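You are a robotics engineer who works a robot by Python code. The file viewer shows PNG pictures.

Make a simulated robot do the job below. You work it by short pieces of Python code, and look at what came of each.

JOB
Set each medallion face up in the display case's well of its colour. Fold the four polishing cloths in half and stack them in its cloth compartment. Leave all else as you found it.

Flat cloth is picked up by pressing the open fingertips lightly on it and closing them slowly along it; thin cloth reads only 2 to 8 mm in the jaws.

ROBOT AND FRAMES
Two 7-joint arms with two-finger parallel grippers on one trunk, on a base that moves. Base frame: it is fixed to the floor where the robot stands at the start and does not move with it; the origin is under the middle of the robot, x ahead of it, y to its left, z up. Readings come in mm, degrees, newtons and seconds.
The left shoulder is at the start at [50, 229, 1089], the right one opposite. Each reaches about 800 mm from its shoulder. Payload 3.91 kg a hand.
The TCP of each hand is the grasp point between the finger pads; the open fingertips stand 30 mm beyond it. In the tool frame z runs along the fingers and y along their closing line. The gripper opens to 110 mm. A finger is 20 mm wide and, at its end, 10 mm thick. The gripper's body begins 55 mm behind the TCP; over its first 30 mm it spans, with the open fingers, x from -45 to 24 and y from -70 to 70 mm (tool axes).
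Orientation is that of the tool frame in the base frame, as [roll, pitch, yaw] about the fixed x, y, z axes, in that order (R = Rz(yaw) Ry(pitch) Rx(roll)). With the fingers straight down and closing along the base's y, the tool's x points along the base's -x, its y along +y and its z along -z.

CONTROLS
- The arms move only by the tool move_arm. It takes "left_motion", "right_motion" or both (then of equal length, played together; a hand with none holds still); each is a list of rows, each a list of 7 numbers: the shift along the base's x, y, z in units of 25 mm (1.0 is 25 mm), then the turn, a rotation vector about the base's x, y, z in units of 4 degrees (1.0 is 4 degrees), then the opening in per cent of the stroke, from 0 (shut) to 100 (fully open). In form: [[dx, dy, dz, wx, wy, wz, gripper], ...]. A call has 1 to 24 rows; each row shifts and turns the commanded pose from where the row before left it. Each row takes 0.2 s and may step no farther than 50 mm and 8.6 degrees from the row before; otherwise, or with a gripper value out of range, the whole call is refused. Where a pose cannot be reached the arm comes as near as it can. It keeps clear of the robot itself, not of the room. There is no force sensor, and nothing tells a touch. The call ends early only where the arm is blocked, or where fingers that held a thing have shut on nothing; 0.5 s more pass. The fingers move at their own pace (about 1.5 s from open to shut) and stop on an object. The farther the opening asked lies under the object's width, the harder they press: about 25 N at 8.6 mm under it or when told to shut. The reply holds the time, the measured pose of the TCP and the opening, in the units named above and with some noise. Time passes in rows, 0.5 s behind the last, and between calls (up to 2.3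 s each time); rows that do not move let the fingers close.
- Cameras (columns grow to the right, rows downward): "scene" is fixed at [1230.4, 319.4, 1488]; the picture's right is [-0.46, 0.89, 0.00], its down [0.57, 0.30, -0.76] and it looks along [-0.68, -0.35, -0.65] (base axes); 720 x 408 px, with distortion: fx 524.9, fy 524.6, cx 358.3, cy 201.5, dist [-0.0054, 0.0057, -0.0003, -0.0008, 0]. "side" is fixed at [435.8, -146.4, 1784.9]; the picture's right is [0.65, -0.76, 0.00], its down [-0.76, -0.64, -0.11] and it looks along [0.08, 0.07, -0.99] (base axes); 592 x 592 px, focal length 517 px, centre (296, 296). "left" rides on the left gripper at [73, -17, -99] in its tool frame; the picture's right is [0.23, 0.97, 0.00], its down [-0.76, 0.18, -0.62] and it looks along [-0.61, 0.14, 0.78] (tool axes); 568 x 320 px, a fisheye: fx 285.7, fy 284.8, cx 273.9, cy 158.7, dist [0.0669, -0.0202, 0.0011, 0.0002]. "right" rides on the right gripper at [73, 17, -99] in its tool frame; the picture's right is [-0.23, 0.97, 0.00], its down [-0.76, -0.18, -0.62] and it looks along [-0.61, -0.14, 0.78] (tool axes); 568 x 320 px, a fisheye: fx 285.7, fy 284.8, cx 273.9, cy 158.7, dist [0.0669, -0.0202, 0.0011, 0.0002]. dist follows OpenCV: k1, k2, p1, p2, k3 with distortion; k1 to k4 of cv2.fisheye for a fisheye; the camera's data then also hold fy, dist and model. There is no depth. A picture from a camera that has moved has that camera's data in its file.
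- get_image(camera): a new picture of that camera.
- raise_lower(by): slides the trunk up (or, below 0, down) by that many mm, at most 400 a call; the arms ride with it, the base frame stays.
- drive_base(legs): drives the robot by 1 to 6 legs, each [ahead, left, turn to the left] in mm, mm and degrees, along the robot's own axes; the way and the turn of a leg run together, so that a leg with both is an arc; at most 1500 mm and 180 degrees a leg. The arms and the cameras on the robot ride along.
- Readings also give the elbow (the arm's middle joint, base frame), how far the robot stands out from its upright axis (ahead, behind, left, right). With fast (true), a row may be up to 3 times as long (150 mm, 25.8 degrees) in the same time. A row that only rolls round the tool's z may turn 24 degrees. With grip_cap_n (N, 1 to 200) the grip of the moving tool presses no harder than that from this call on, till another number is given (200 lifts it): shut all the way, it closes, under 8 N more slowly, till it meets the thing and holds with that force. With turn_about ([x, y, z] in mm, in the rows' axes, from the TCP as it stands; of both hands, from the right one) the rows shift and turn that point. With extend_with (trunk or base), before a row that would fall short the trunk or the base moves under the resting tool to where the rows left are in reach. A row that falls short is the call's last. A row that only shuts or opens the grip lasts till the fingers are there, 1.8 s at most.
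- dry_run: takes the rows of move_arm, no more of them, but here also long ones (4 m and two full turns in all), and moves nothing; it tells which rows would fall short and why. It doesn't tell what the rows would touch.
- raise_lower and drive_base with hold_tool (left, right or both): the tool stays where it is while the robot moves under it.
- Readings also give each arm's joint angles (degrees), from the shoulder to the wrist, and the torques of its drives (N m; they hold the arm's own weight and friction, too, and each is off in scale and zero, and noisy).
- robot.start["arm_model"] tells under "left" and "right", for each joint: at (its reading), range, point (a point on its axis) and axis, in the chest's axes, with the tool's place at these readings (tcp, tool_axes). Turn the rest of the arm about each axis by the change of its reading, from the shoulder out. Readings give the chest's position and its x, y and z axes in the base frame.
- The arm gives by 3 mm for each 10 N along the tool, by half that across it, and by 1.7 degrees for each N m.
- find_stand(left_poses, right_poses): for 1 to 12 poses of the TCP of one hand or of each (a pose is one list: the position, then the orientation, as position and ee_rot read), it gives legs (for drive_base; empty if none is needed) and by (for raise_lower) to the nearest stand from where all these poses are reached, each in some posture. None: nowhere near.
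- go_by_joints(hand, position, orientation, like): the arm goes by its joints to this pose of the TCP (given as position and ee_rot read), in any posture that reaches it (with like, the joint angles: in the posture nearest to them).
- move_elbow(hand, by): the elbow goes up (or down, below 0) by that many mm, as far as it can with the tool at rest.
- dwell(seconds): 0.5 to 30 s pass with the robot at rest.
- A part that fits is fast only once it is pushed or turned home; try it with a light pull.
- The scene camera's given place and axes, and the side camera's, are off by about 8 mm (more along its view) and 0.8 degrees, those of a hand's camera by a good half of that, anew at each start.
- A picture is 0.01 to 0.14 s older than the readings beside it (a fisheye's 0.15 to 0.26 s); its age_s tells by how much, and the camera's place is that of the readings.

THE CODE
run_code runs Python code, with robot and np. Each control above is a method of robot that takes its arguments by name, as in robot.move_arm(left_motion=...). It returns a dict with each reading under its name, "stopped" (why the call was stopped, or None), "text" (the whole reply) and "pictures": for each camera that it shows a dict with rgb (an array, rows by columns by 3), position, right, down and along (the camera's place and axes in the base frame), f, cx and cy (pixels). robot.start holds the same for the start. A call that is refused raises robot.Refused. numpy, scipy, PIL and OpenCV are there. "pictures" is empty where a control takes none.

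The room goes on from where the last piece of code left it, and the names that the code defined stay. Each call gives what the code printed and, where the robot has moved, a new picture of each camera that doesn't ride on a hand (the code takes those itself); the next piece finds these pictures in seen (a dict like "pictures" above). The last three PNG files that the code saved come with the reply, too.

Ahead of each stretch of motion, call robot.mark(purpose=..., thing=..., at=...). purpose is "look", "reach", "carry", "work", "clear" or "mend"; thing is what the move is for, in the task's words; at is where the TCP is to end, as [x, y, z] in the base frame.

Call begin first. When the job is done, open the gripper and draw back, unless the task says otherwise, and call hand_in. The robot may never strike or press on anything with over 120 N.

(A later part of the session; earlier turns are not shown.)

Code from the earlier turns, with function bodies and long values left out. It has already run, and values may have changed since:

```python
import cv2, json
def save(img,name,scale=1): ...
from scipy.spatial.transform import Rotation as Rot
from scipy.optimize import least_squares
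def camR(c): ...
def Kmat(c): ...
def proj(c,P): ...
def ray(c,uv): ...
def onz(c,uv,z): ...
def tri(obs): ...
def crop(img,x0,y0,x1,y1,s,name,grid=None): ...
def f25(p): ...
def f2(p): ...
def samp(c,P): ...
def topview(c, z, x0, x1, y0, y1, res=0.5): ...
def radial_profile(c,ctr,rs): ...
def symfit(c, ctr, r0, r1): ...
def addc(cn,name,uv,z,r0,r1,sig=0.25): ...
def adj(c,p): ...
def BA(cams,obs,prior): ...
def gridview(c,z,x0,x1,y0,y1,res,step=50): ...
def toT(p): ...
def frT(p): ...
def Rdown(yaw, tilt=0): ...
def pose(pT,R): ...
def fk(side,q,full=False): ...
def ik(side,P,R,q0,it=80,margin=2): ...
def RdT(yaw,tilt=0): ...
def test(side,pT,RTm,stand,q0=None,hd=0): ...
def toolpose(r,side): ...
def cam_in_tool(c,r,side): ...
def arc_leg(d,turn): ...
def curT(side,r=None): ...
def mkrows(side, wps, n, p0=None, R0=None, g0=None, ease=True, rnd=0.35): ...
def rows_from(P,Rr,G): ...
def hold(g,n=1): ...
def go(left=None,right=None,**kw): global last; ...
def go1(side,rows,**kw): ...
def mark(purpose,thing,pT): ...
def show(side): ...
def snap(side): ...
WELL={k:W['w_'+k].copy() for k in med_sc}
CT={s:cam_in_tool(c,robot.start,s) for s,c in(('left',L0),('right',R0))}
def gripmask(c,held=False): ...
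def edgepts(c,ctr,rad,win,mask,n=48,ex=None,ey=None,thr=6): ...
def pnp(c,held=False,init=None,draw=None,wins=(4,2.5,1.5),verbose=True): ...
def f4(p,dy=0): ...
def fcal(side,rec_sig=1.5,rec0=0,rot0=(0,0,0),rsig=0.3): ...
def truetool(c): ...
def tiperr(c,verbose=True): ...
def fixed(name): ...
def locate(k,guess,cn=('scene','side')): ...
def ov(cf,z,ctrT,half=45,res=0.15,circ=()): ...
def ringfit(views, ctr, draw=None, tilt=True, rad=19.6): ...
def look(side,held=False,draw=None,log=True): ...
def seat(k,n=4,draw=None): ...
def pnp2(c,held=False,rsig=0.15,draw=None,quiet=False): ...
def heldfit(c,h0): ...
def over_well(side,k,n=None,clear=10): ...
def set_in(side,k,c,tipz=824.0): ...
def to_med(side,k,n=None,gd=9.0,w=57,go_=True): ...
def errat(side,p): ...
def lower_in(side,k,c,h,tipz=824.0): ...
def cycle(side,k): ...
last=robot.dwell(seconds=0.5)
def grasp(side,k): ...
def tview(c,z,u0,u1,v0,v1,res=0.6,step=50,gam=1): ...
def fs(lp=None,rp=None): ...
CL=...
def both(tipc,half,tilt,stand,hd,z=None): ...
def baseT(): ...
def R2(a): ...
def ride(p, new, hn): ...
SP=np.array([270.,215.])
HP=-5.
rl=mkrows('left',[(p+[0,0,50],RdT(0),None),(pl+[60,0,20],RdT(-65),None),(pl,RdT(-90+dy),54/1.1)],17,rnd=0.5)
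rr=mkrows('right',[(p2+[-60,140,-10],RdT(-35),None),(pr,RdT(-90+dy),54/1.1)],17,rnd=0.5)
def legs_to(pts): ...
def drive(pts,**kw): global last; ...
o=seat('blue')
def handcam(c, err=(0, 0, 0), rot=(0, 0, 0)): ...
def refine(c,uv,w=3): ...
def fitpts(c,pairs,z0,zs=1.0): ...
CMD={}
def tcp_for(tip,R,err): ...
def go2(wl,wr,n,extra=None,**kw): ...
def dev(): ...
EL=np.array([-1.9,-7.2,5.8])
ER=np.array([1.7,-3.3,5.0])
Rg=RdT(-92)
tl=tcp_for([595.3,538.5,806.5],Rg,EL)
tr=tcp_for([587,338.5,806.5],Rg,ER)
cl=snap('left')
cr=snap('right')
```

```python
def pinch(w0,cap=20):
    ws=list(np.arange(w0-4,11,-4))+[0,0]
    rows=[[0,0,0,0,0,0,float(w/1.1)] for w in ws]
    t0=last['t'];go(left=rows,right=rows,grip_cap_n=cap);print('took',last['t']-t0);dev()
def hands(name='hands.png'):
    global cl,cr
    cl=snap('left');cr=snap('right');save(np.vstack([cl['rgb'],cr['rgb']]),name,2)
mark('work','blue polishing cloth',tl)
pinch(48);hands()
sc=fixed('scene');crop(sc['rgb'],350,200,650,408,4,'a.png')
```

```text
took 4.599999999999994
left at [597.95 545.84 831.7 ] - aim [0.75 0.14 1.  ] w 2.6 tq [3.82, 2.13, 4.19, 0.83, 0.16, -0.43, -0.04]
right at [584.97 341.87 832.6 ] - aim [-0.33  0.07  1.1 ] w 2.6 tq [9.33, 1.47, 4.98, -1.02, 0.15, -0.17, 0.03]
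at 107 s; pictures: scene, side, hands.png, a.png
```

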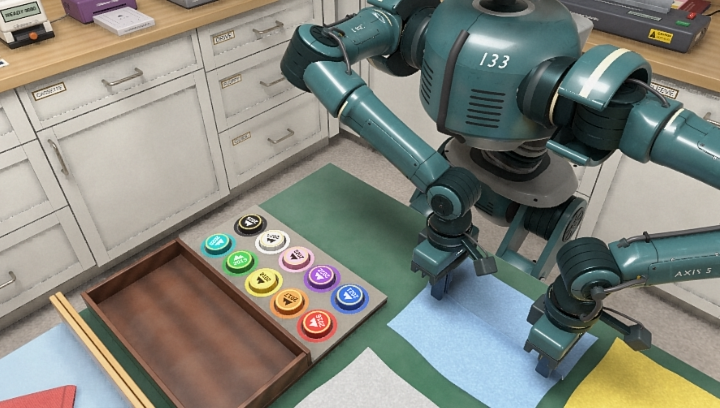

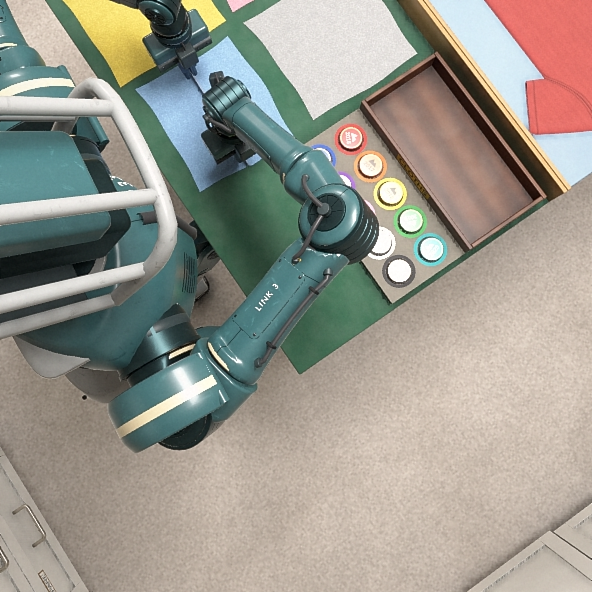

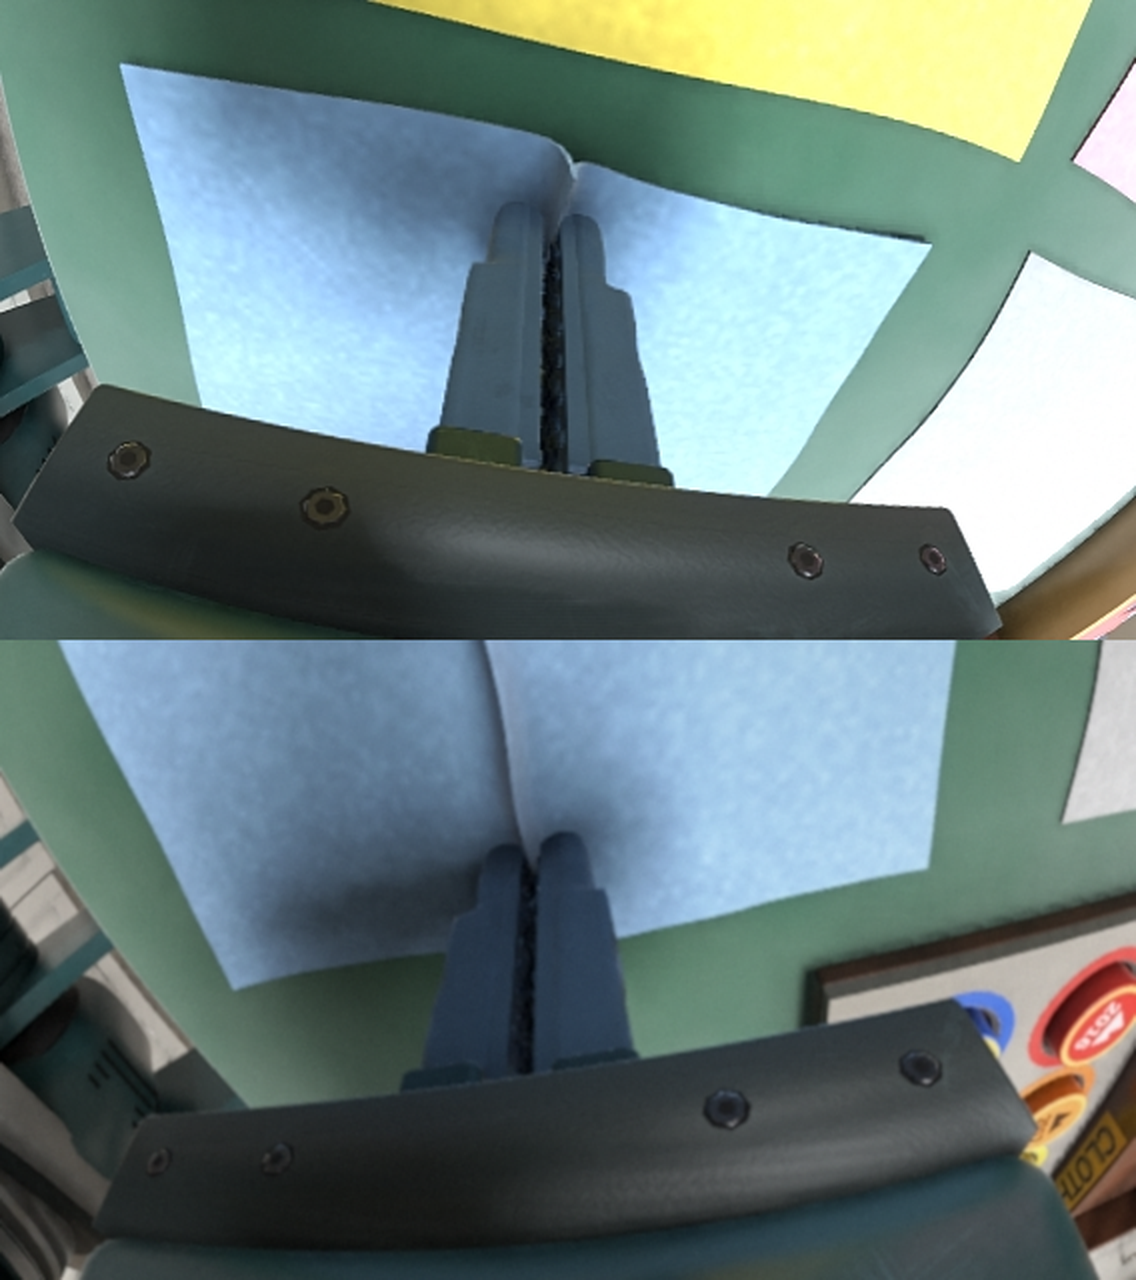

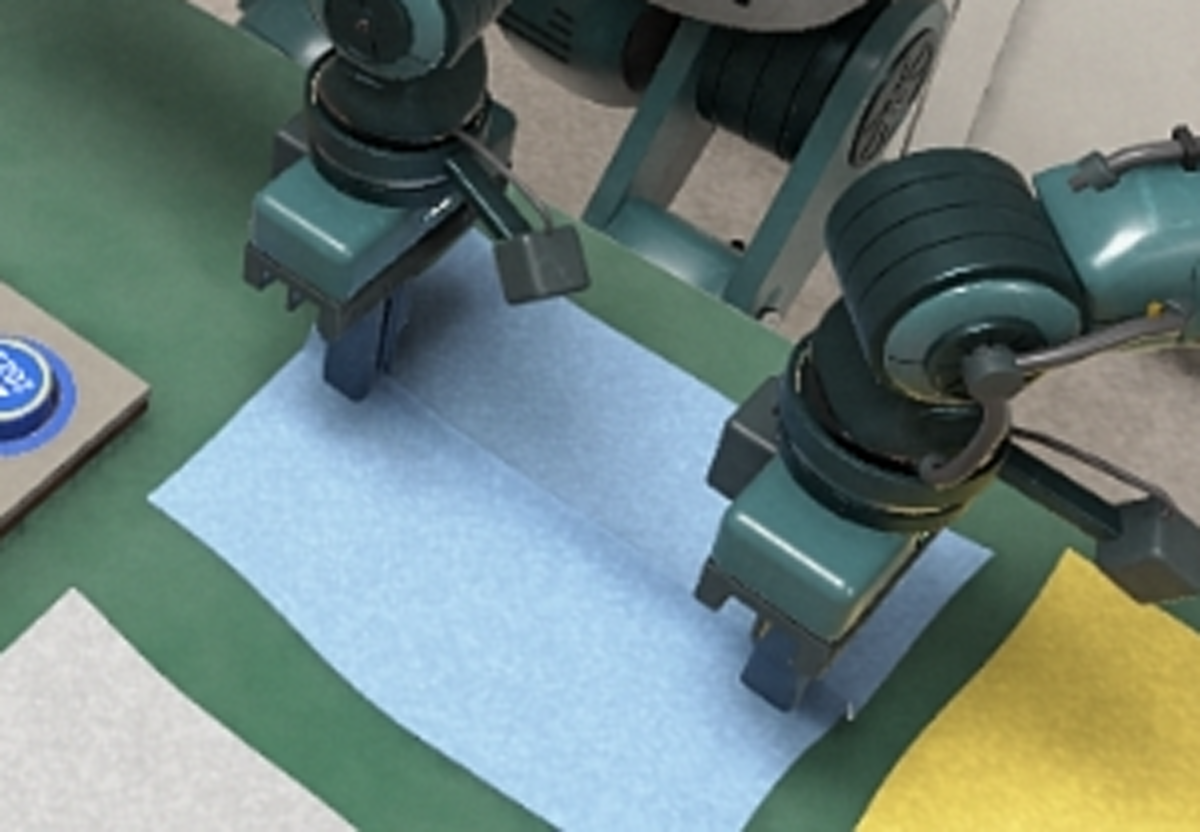

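```python
cf=handcam(cl,EL,(0,0,-0.5));print('left corners',toT(onz(cf,[f2((120,64)),f2((932,244)),f2((1020,162))],807.3)))
cf=handcam(cr,ER,(0,0,-0.5));print('right corners',toT(onz(cf,[f2((234,350)),f2((929,229)),f2((1063,183))],807.3)))
mark('work','blue polishing cloth',tl+[0,0,150])
go2([(tl+[0,0,150],None,0)],[(tr+[0,0,150],None,0)],10);dev();hands()
sc=fixed('scene');crop(sc['rgb'],350,150,650,408,4,'a.png')
```

```text
left corners [[487.32 572.73 807.3 ]
 [702.11 561.33 807.3 ]
 [717.38 592.46 807.3 ]]
right corners [[478.58 324.48 807.3 ]
 [692.65 314.72 807.3 ]
 [742.17 321.67 807.3 ]]
left at [597.23 545.85 980.5 ] - aim [ 0.03  0.15 -0.2 ] w 2.6 tq [5.01, -1.58, 4.66, -1.63, -0.02, 0.02, -0.04]
right at [585.71 342.59 981.7 ] - aim [0.41 0.79 0.2 ] w 2.6 tq [9.21, 2.74, 5.62, -2.34, 0.1, -0.11, 0.07]
at 110 s; pictures: scene, side, hands.png, a.png
```

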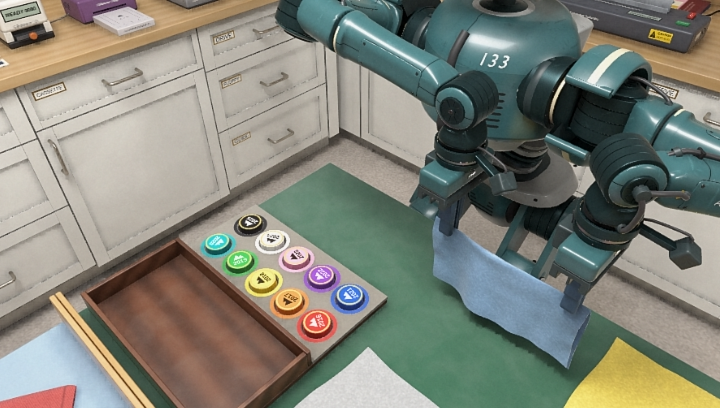

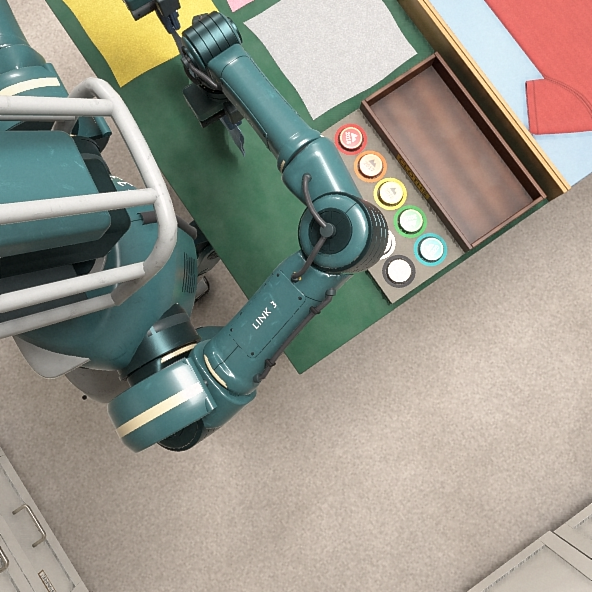

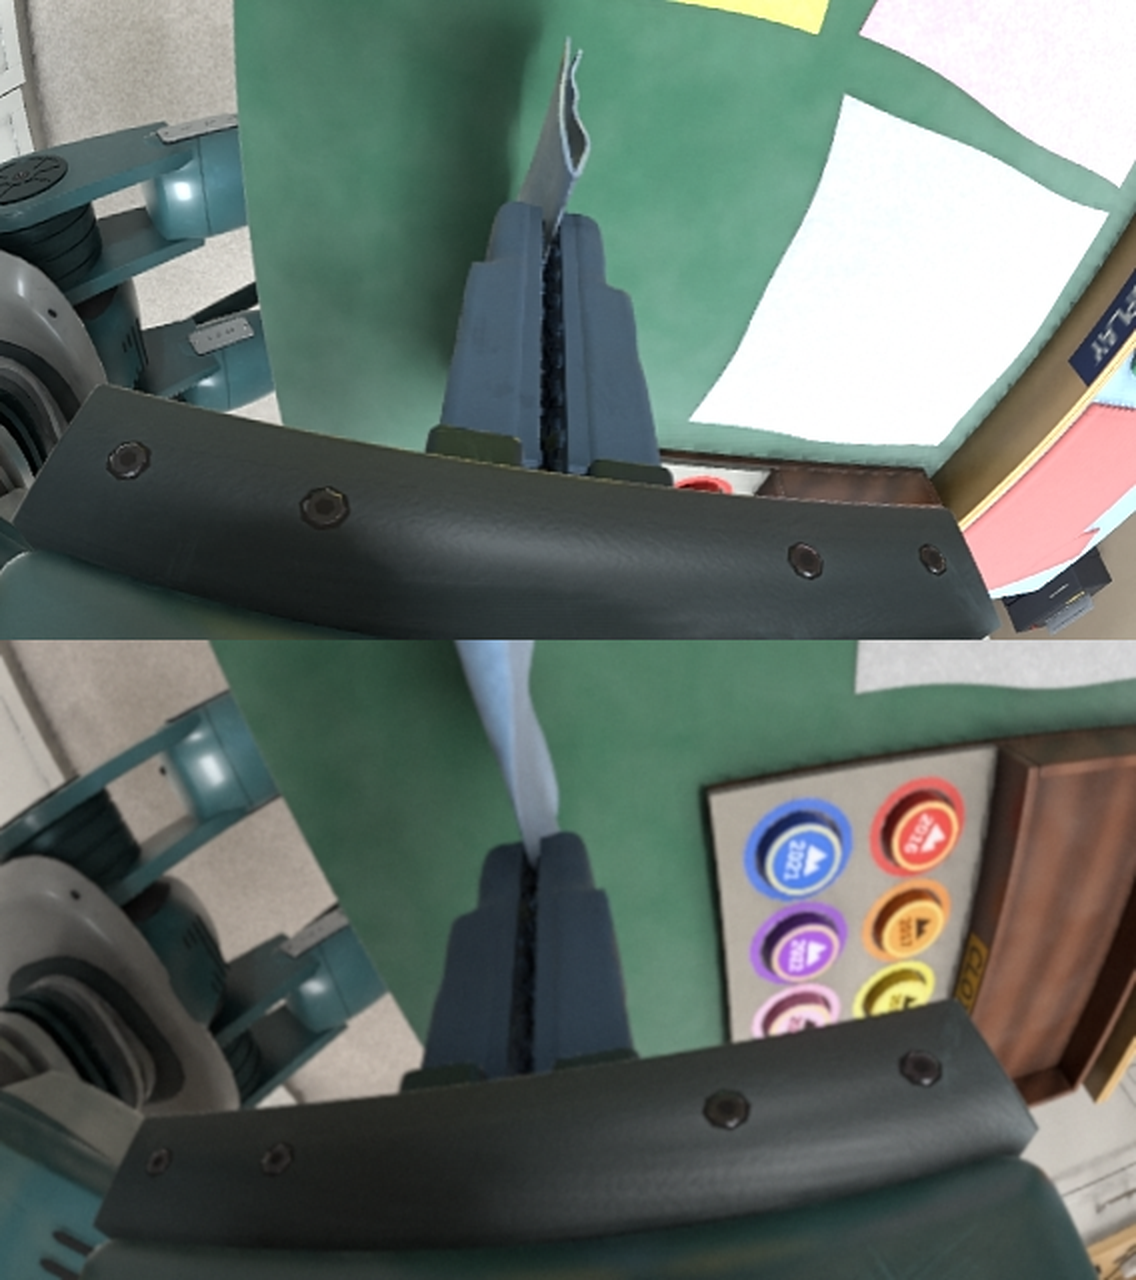

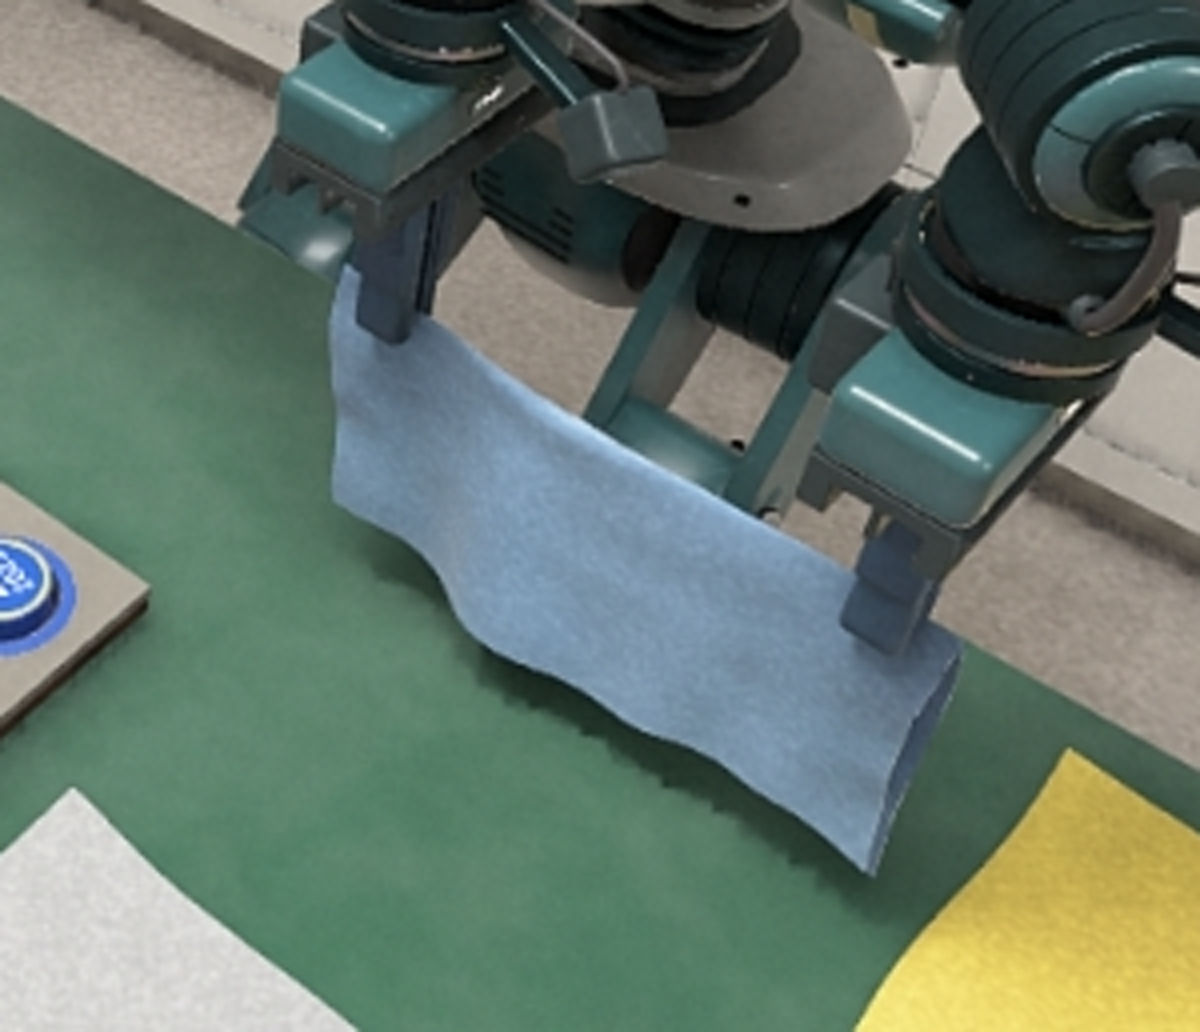

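```python
ELp=np.array([-4,-6,6.5]);ERp=np.array([-4,-5,5.0]);VC=111.5
def pair(u,v,z,tilt,half=99.5,el=None,er=None,yaw=-89.6):
    R=RdT(yaw,tilt);el=ELp if el is None else el;er=ERp if er is None else er
    return (tcp_for([u,v+half,z],R,el),R,None),(tcp_for([u,v-half,z],R,er),R,None)
def dry2(wl,wr,n,**kw):
    return robot.dry_run(left_motion=mkrows('left',wl,n,*CMD.get('left',(None,None)),**kw),right_motion=mkrows('right',wr,n,*CMD.get('right',(None,None)),**kw))['text']
a=pair(790,240,978,12);b=pair(982,VC,965,28)
print(dry2([a[0],b[0]],[a[1],b[1]],18,rnd=0.5))
mark('carry','blue polishing cloth',b[0][0])
go2([a[0],b[0]],[a[1],b[1]],18,rnd=0.5);dev();show('left');show('right')
last=robot.dwell(seconds=0.5);hands()
sc=fixed('scene');crop(sc['rgb'],40,150,400,408,3.5,'a.png')
```

```text
every row is in reach
left at [971.96 217.16 984.9 ] - aim [ 0.04  0.16 -0.09] w 2.6 tq [15.96, 0.03, 3.68, -1.01, -0.07, 0.48, 0.02]
right at [971.55  17.25 986.8 ] - aim [-0.36  0.25  0.31] w 2.6 tq [17.05, 0.08, 4.15, -1.69, -0.08, -0.5, 0.11]
left T [971.96 217.16 984.9 ] rot [ 21.79 -21.75 -87.54] w 2.6 q [97.0, 1.0, -91.0, 37.1, 76.3, -74.3, -46.5] tq [15.96, 0.03, 3.68, -1.01, -0.07, 0.48, 0.02]
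right T [971.55  17.25 986.8 ] rot [ 21.88 -22.11 -87.35] w 2.6 q [101.4, 10.9, -104.2, 40.1, -85.3, 65.3, -65.2] tq [17.05, 0.08, 4.15, -1.69, -0.08, -0.5, 0.11]
at 115 s; pictures: scene, side, hands.png, a.png
```

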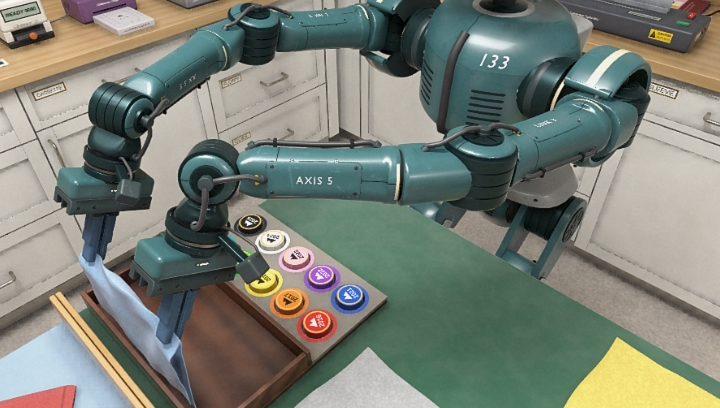

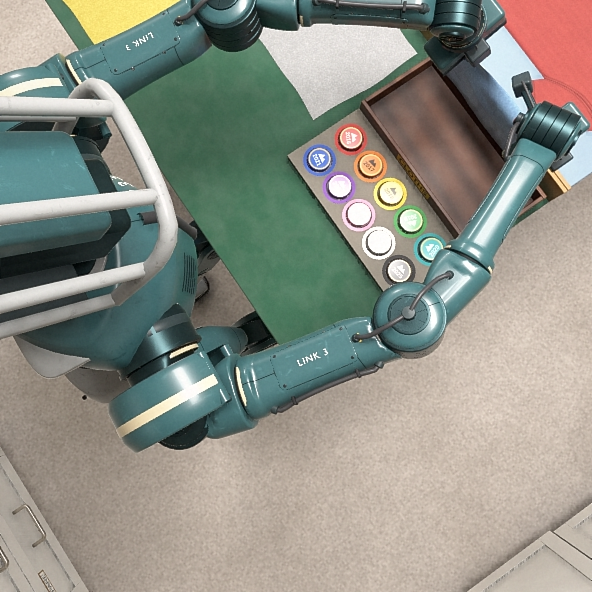

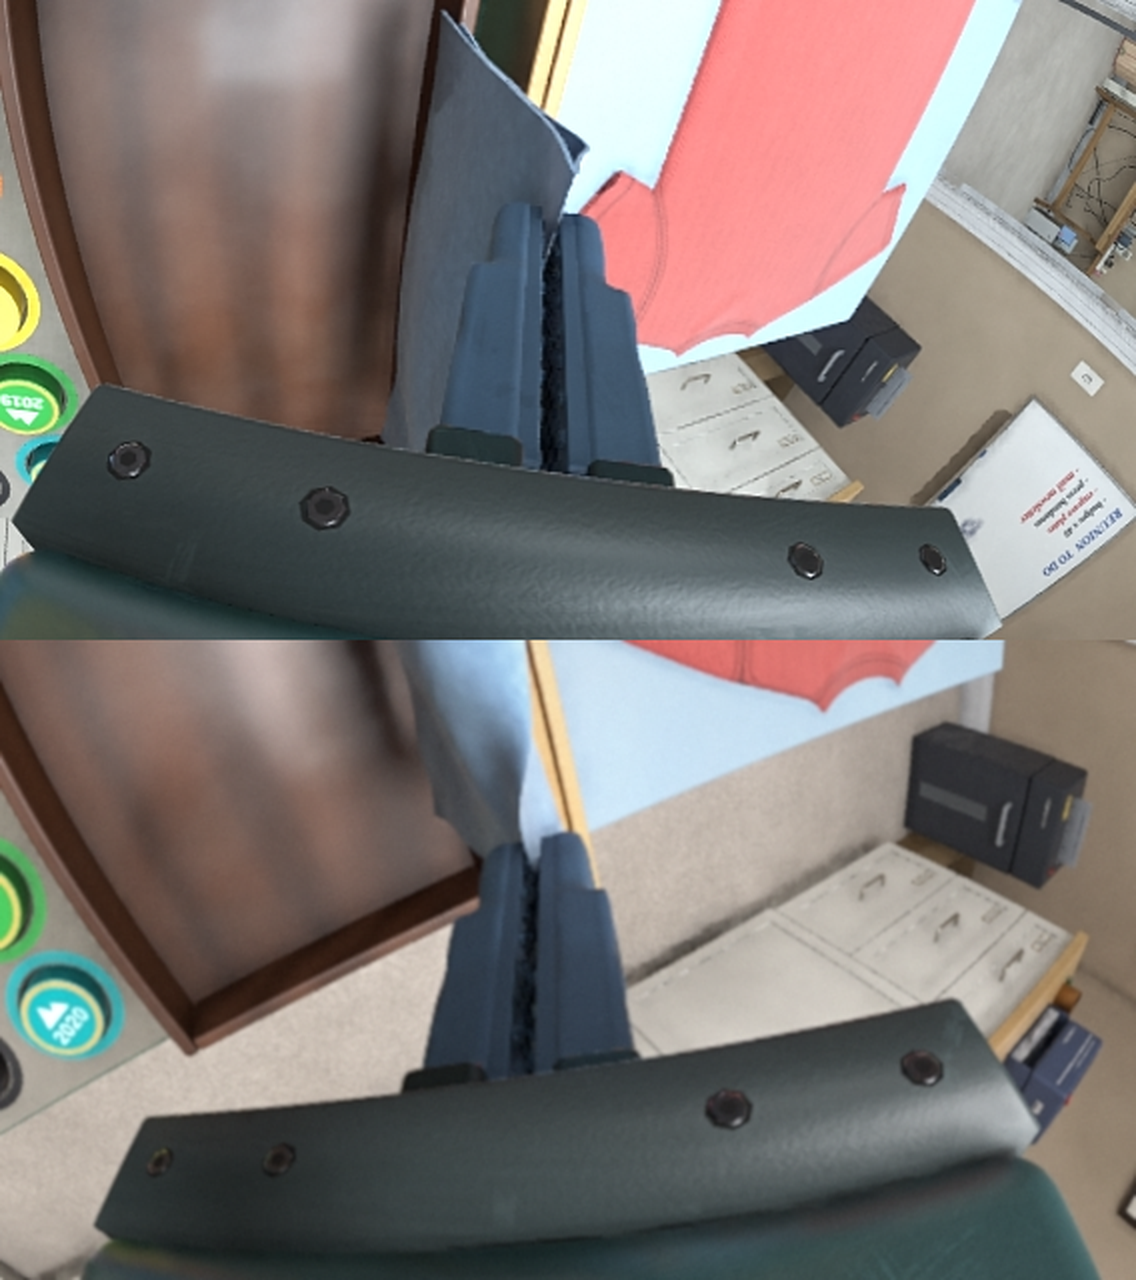

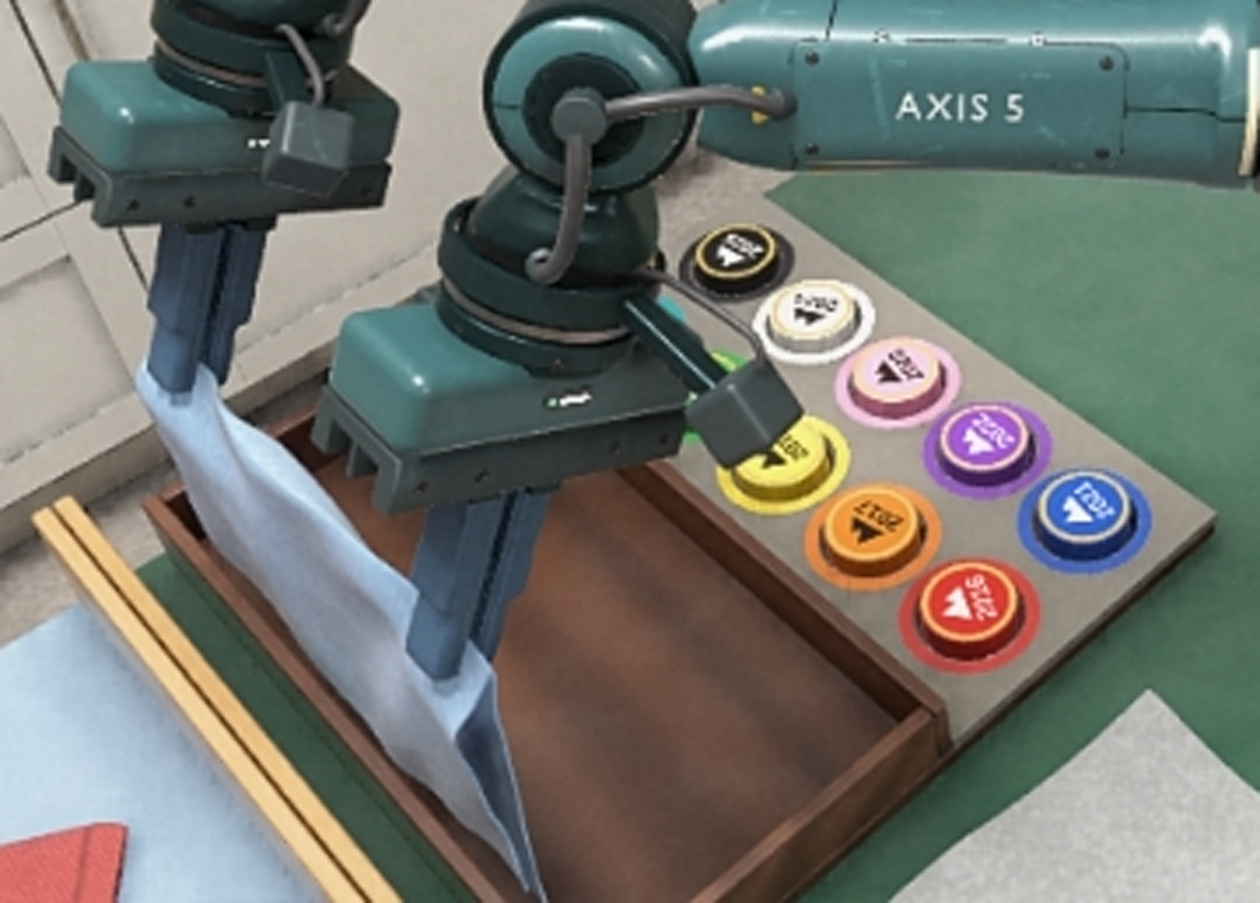

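```python
xr=fitpts(cr,[(f2((62,1012-640)),toT(WELL['teal'])+[0,0,8.3]),(f2((192,1055-640)),(826.5,-62,846.5)),(f2((478,907-640)),(1003,-62,846.5))],5,2)
cfl=handcam(cl,ELp,(0,0,-0.5))
print('corner',[toT(x) if i==0 else x for i,x in enumerate(tri([(cfl,f2((443,10))),(sc,(195.5,407))]))])
im=np.hstack([tview(cfl,846.5,740,1060,-100,320,0.6),tview(cr['fit'],846.5,740,1060,-100,200,0.6)]);save(im,'a.png')
sd=fixed('side');crop(sd['rgb'],340,0,592,280,4.5,'b.png',20)
```

```text
right err [ 5.1   5.15 19.03 -0.39  0.69 -0.07] res [ 0.74  3.16 -4.33 -0.92  4.04 -0.99]
corner [array([987.18, 242.77, 855.84]), [0.6719644154505683, 0.6719644154505511]]
at 115 s; pictures: a.png, b.png
```

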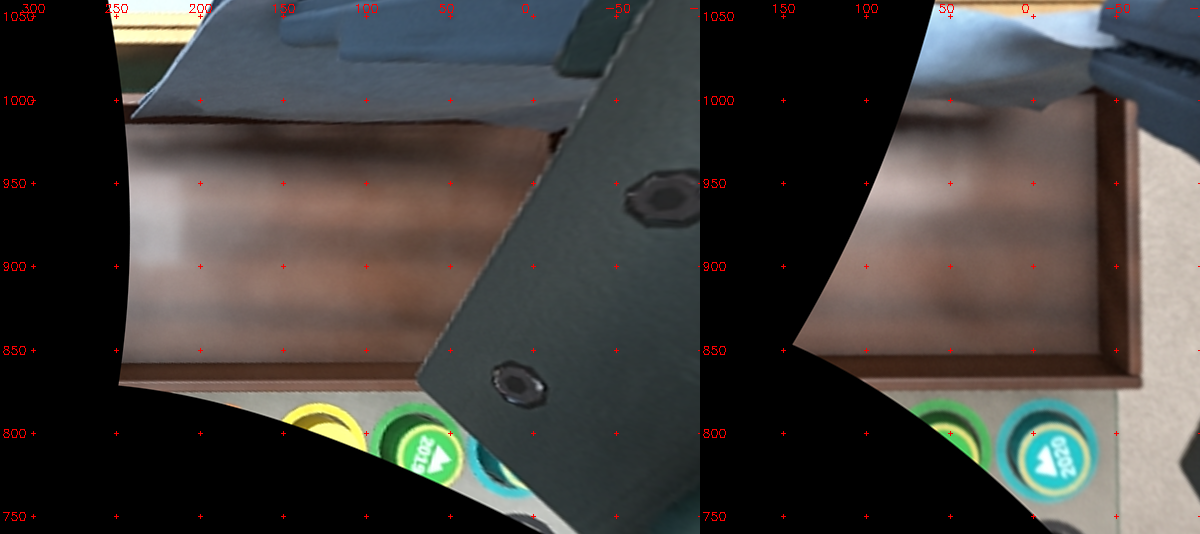

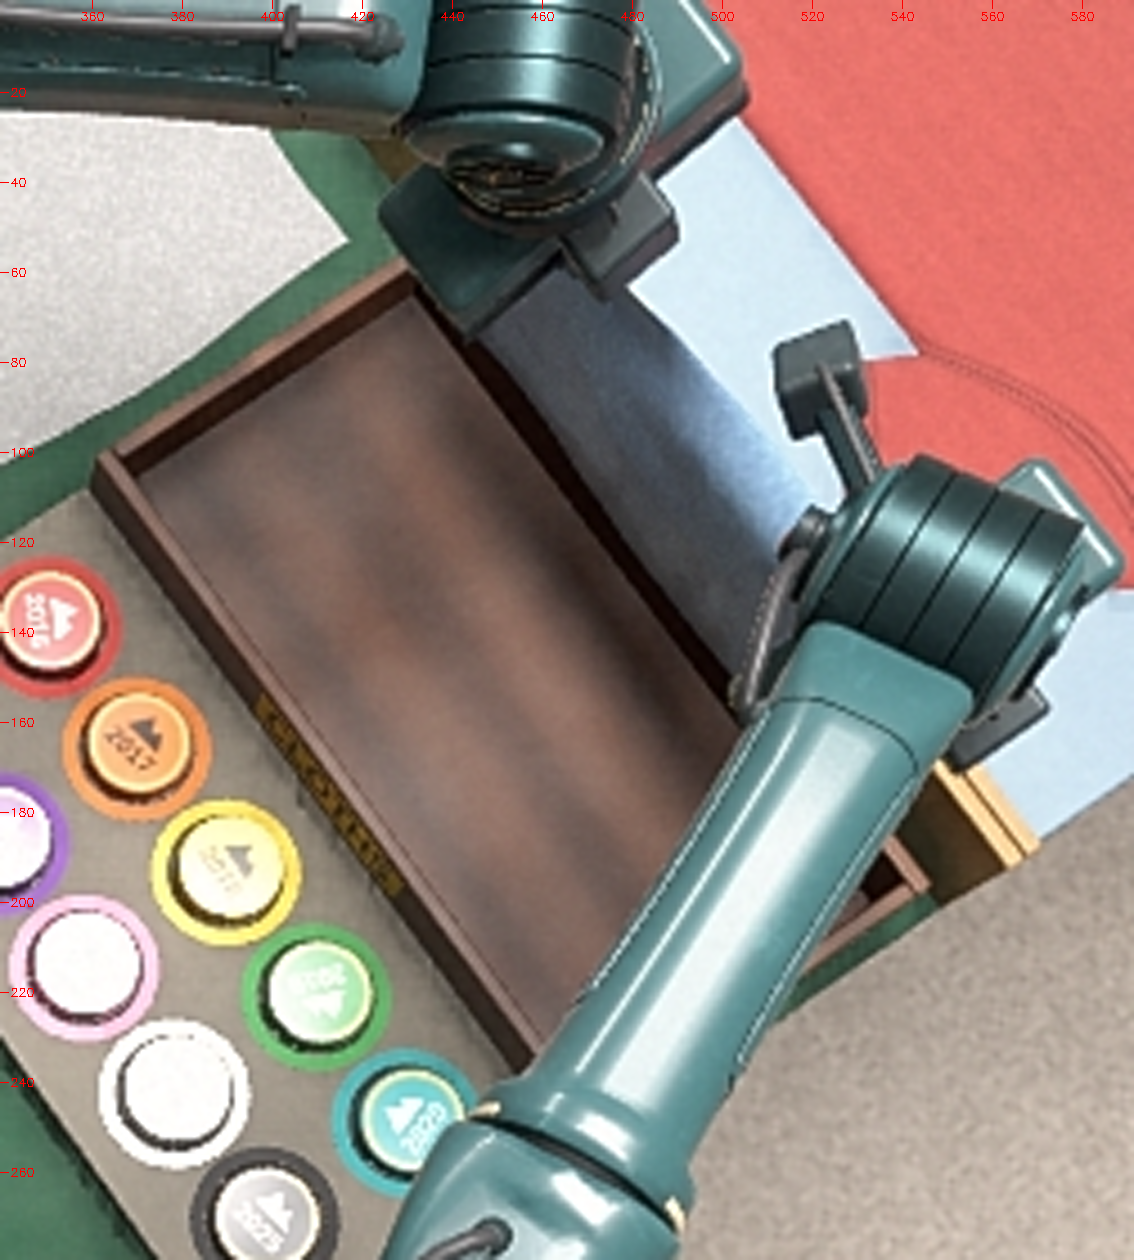

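```python
def laypath(zf,u0=977,L=109):
    pts=[(u0-1,zf+L+20,28),(u0-3,zf+L+2,28),(u0-22,zf+L-9,28),(u0-44,zf+80,27),(u0-68,zf+55,25),(u0-92,zf+30,23),(u0-107,zf+13,21)]
    W_=[pair(u,VC,z,t) for u,z,t in pts];return [w[0] for w in W_],[w[1] for w in W_]
wl,wr=laypath(816)
print(dry2(wl,wr,18,rnd=0.5))
mark('carry','blue polishing cloth',wl[-1][0])
go2(wl,wr,18,rnd=0.5);dev();hands()
sc=fixed('scene');crop(sc['rgb'],40,150,400,408,3.5,'a.png')
sd=fixed('side');crop(sd['rgb'],340,0,592,280,4.5,'b.png',20)
```

```text
every row is in reach
left at [862.68 216.78 850.4 ] - aim [-0.57 -0.22 -0.11] w 2.6 tq [14.03, 0.84, 5.78, -0.23, -0.19, 0.1, -0.03]
right at [864.    16.62 852.4 ] - aim [ 0.75 -0.38  0.39] w 2.6 tq [14.17, -0.64, 6.01, -1.64, -0.08, -0.35, 0.03]
at 119 s; pictures: scene, side, hands.png, a.png, b.png
```

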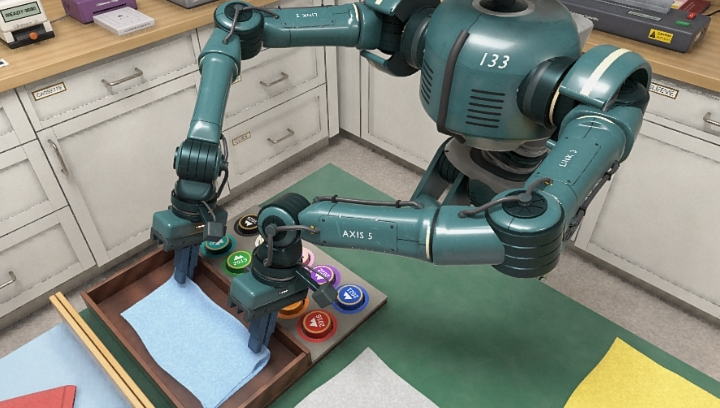

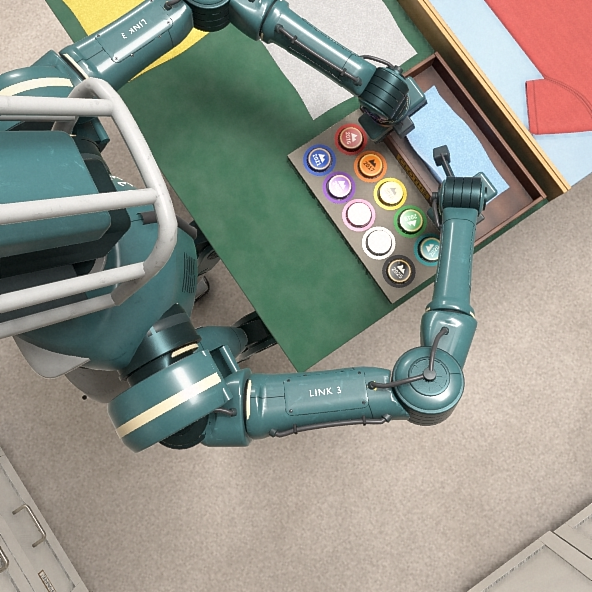

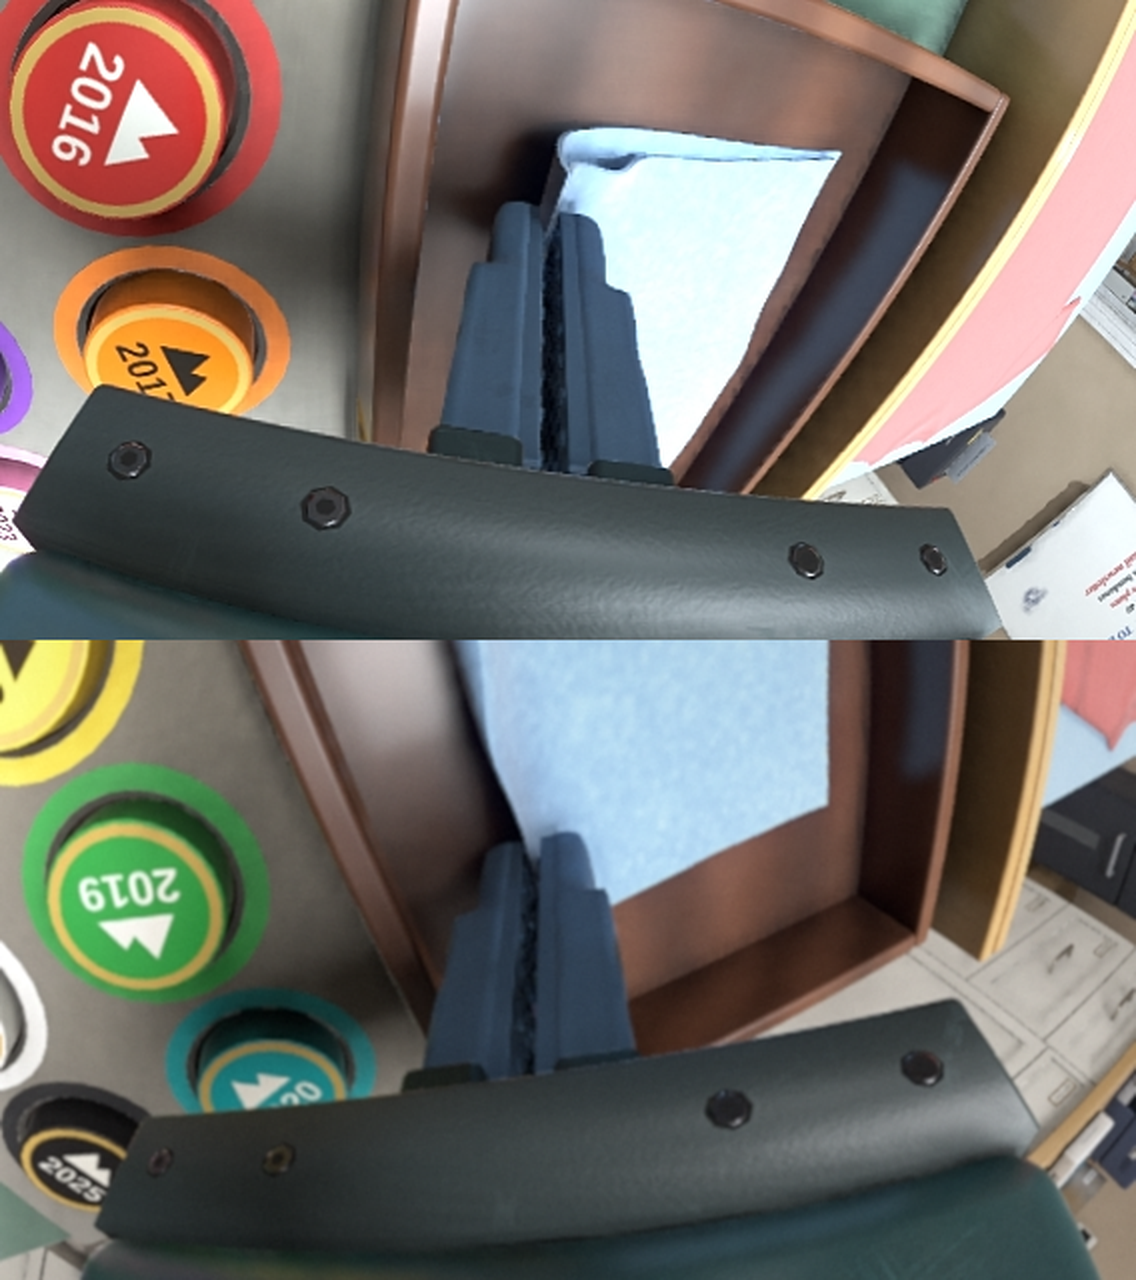

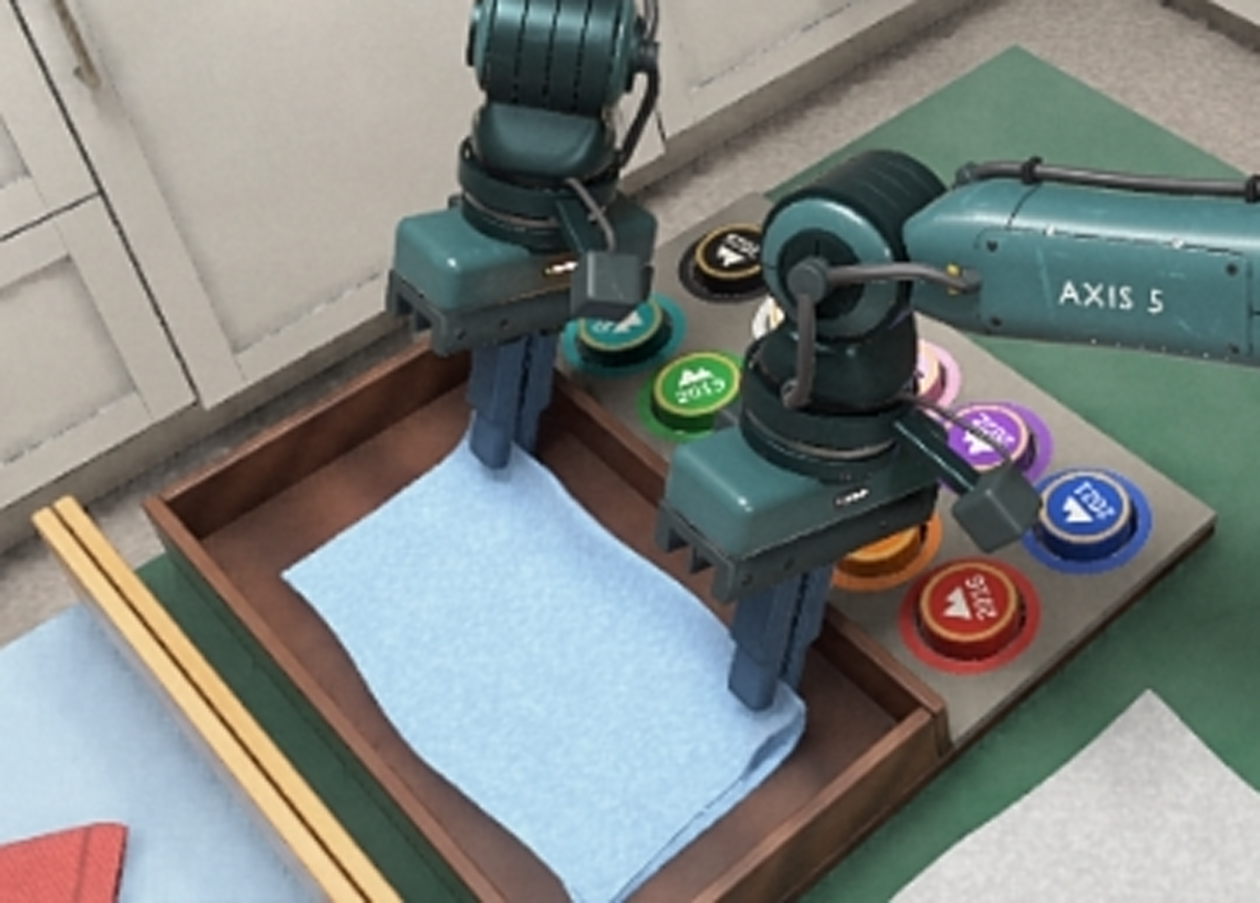

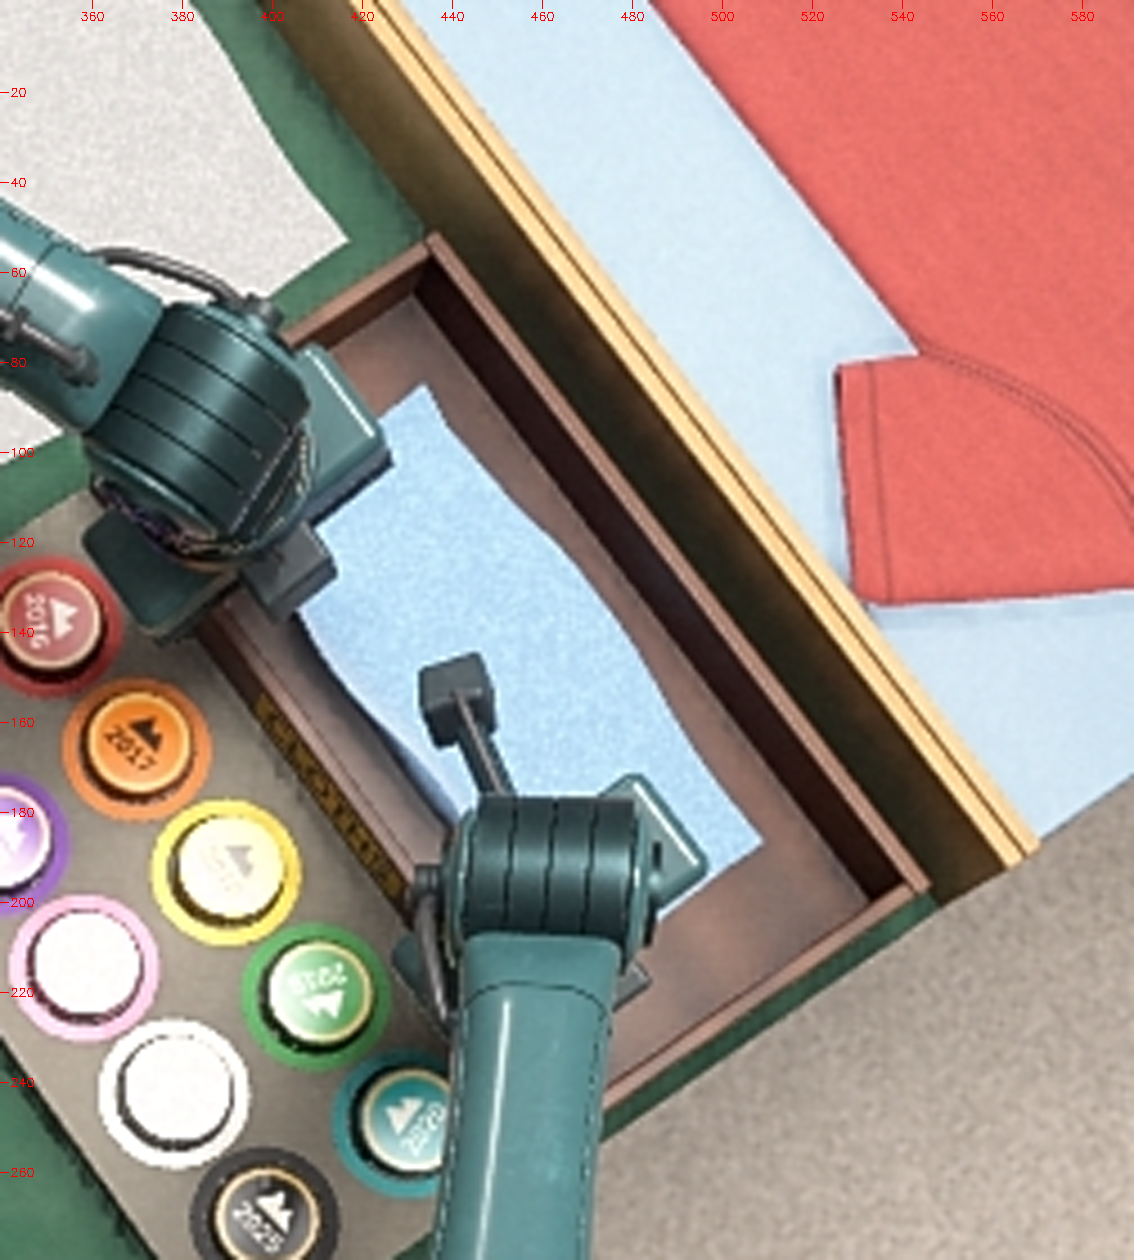

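```python
def release(name,zf):
    mark('clear',name,CMD['left'][0]+[0,0,70])
    go(left=hold(15/1.1),right=hold(15/1.1))
    wl=[(CMD['left'][0]+[0,0,14],None,24/1.1),(CMD['left'][0]+[-14,0,70],None,48/1.1)]
    wr=[(CMD['right'][0]+[0,0,14],None,24/1.1),(CMD['right'][0]+[-14,0,70],None,48/1.1)]
    go2(wl,wr,7);dev()
release('blue polishing cloth',816);hands()
sc=fixed('scene');crop(sc['rgb'],40,150,400,408,3.5,'a.png')
```

```text
left at [849.19 216.82 919.8 ] - aim [-0.06 -0.18 -0.71] w 46.5 tq [14.07, 0.57, 6.12, -1.13, -0.08, 0.21, -0.09]
right at [848.97  16.96 922.8 ] - aim [-0.27 -0.04  0.79] w 46.2 tq [14.15, -0.87, 6.39, -1.74, -0.05, -0.3, 0.04]
at 121 s; pictures: scene, side, hands.png, a.png
```

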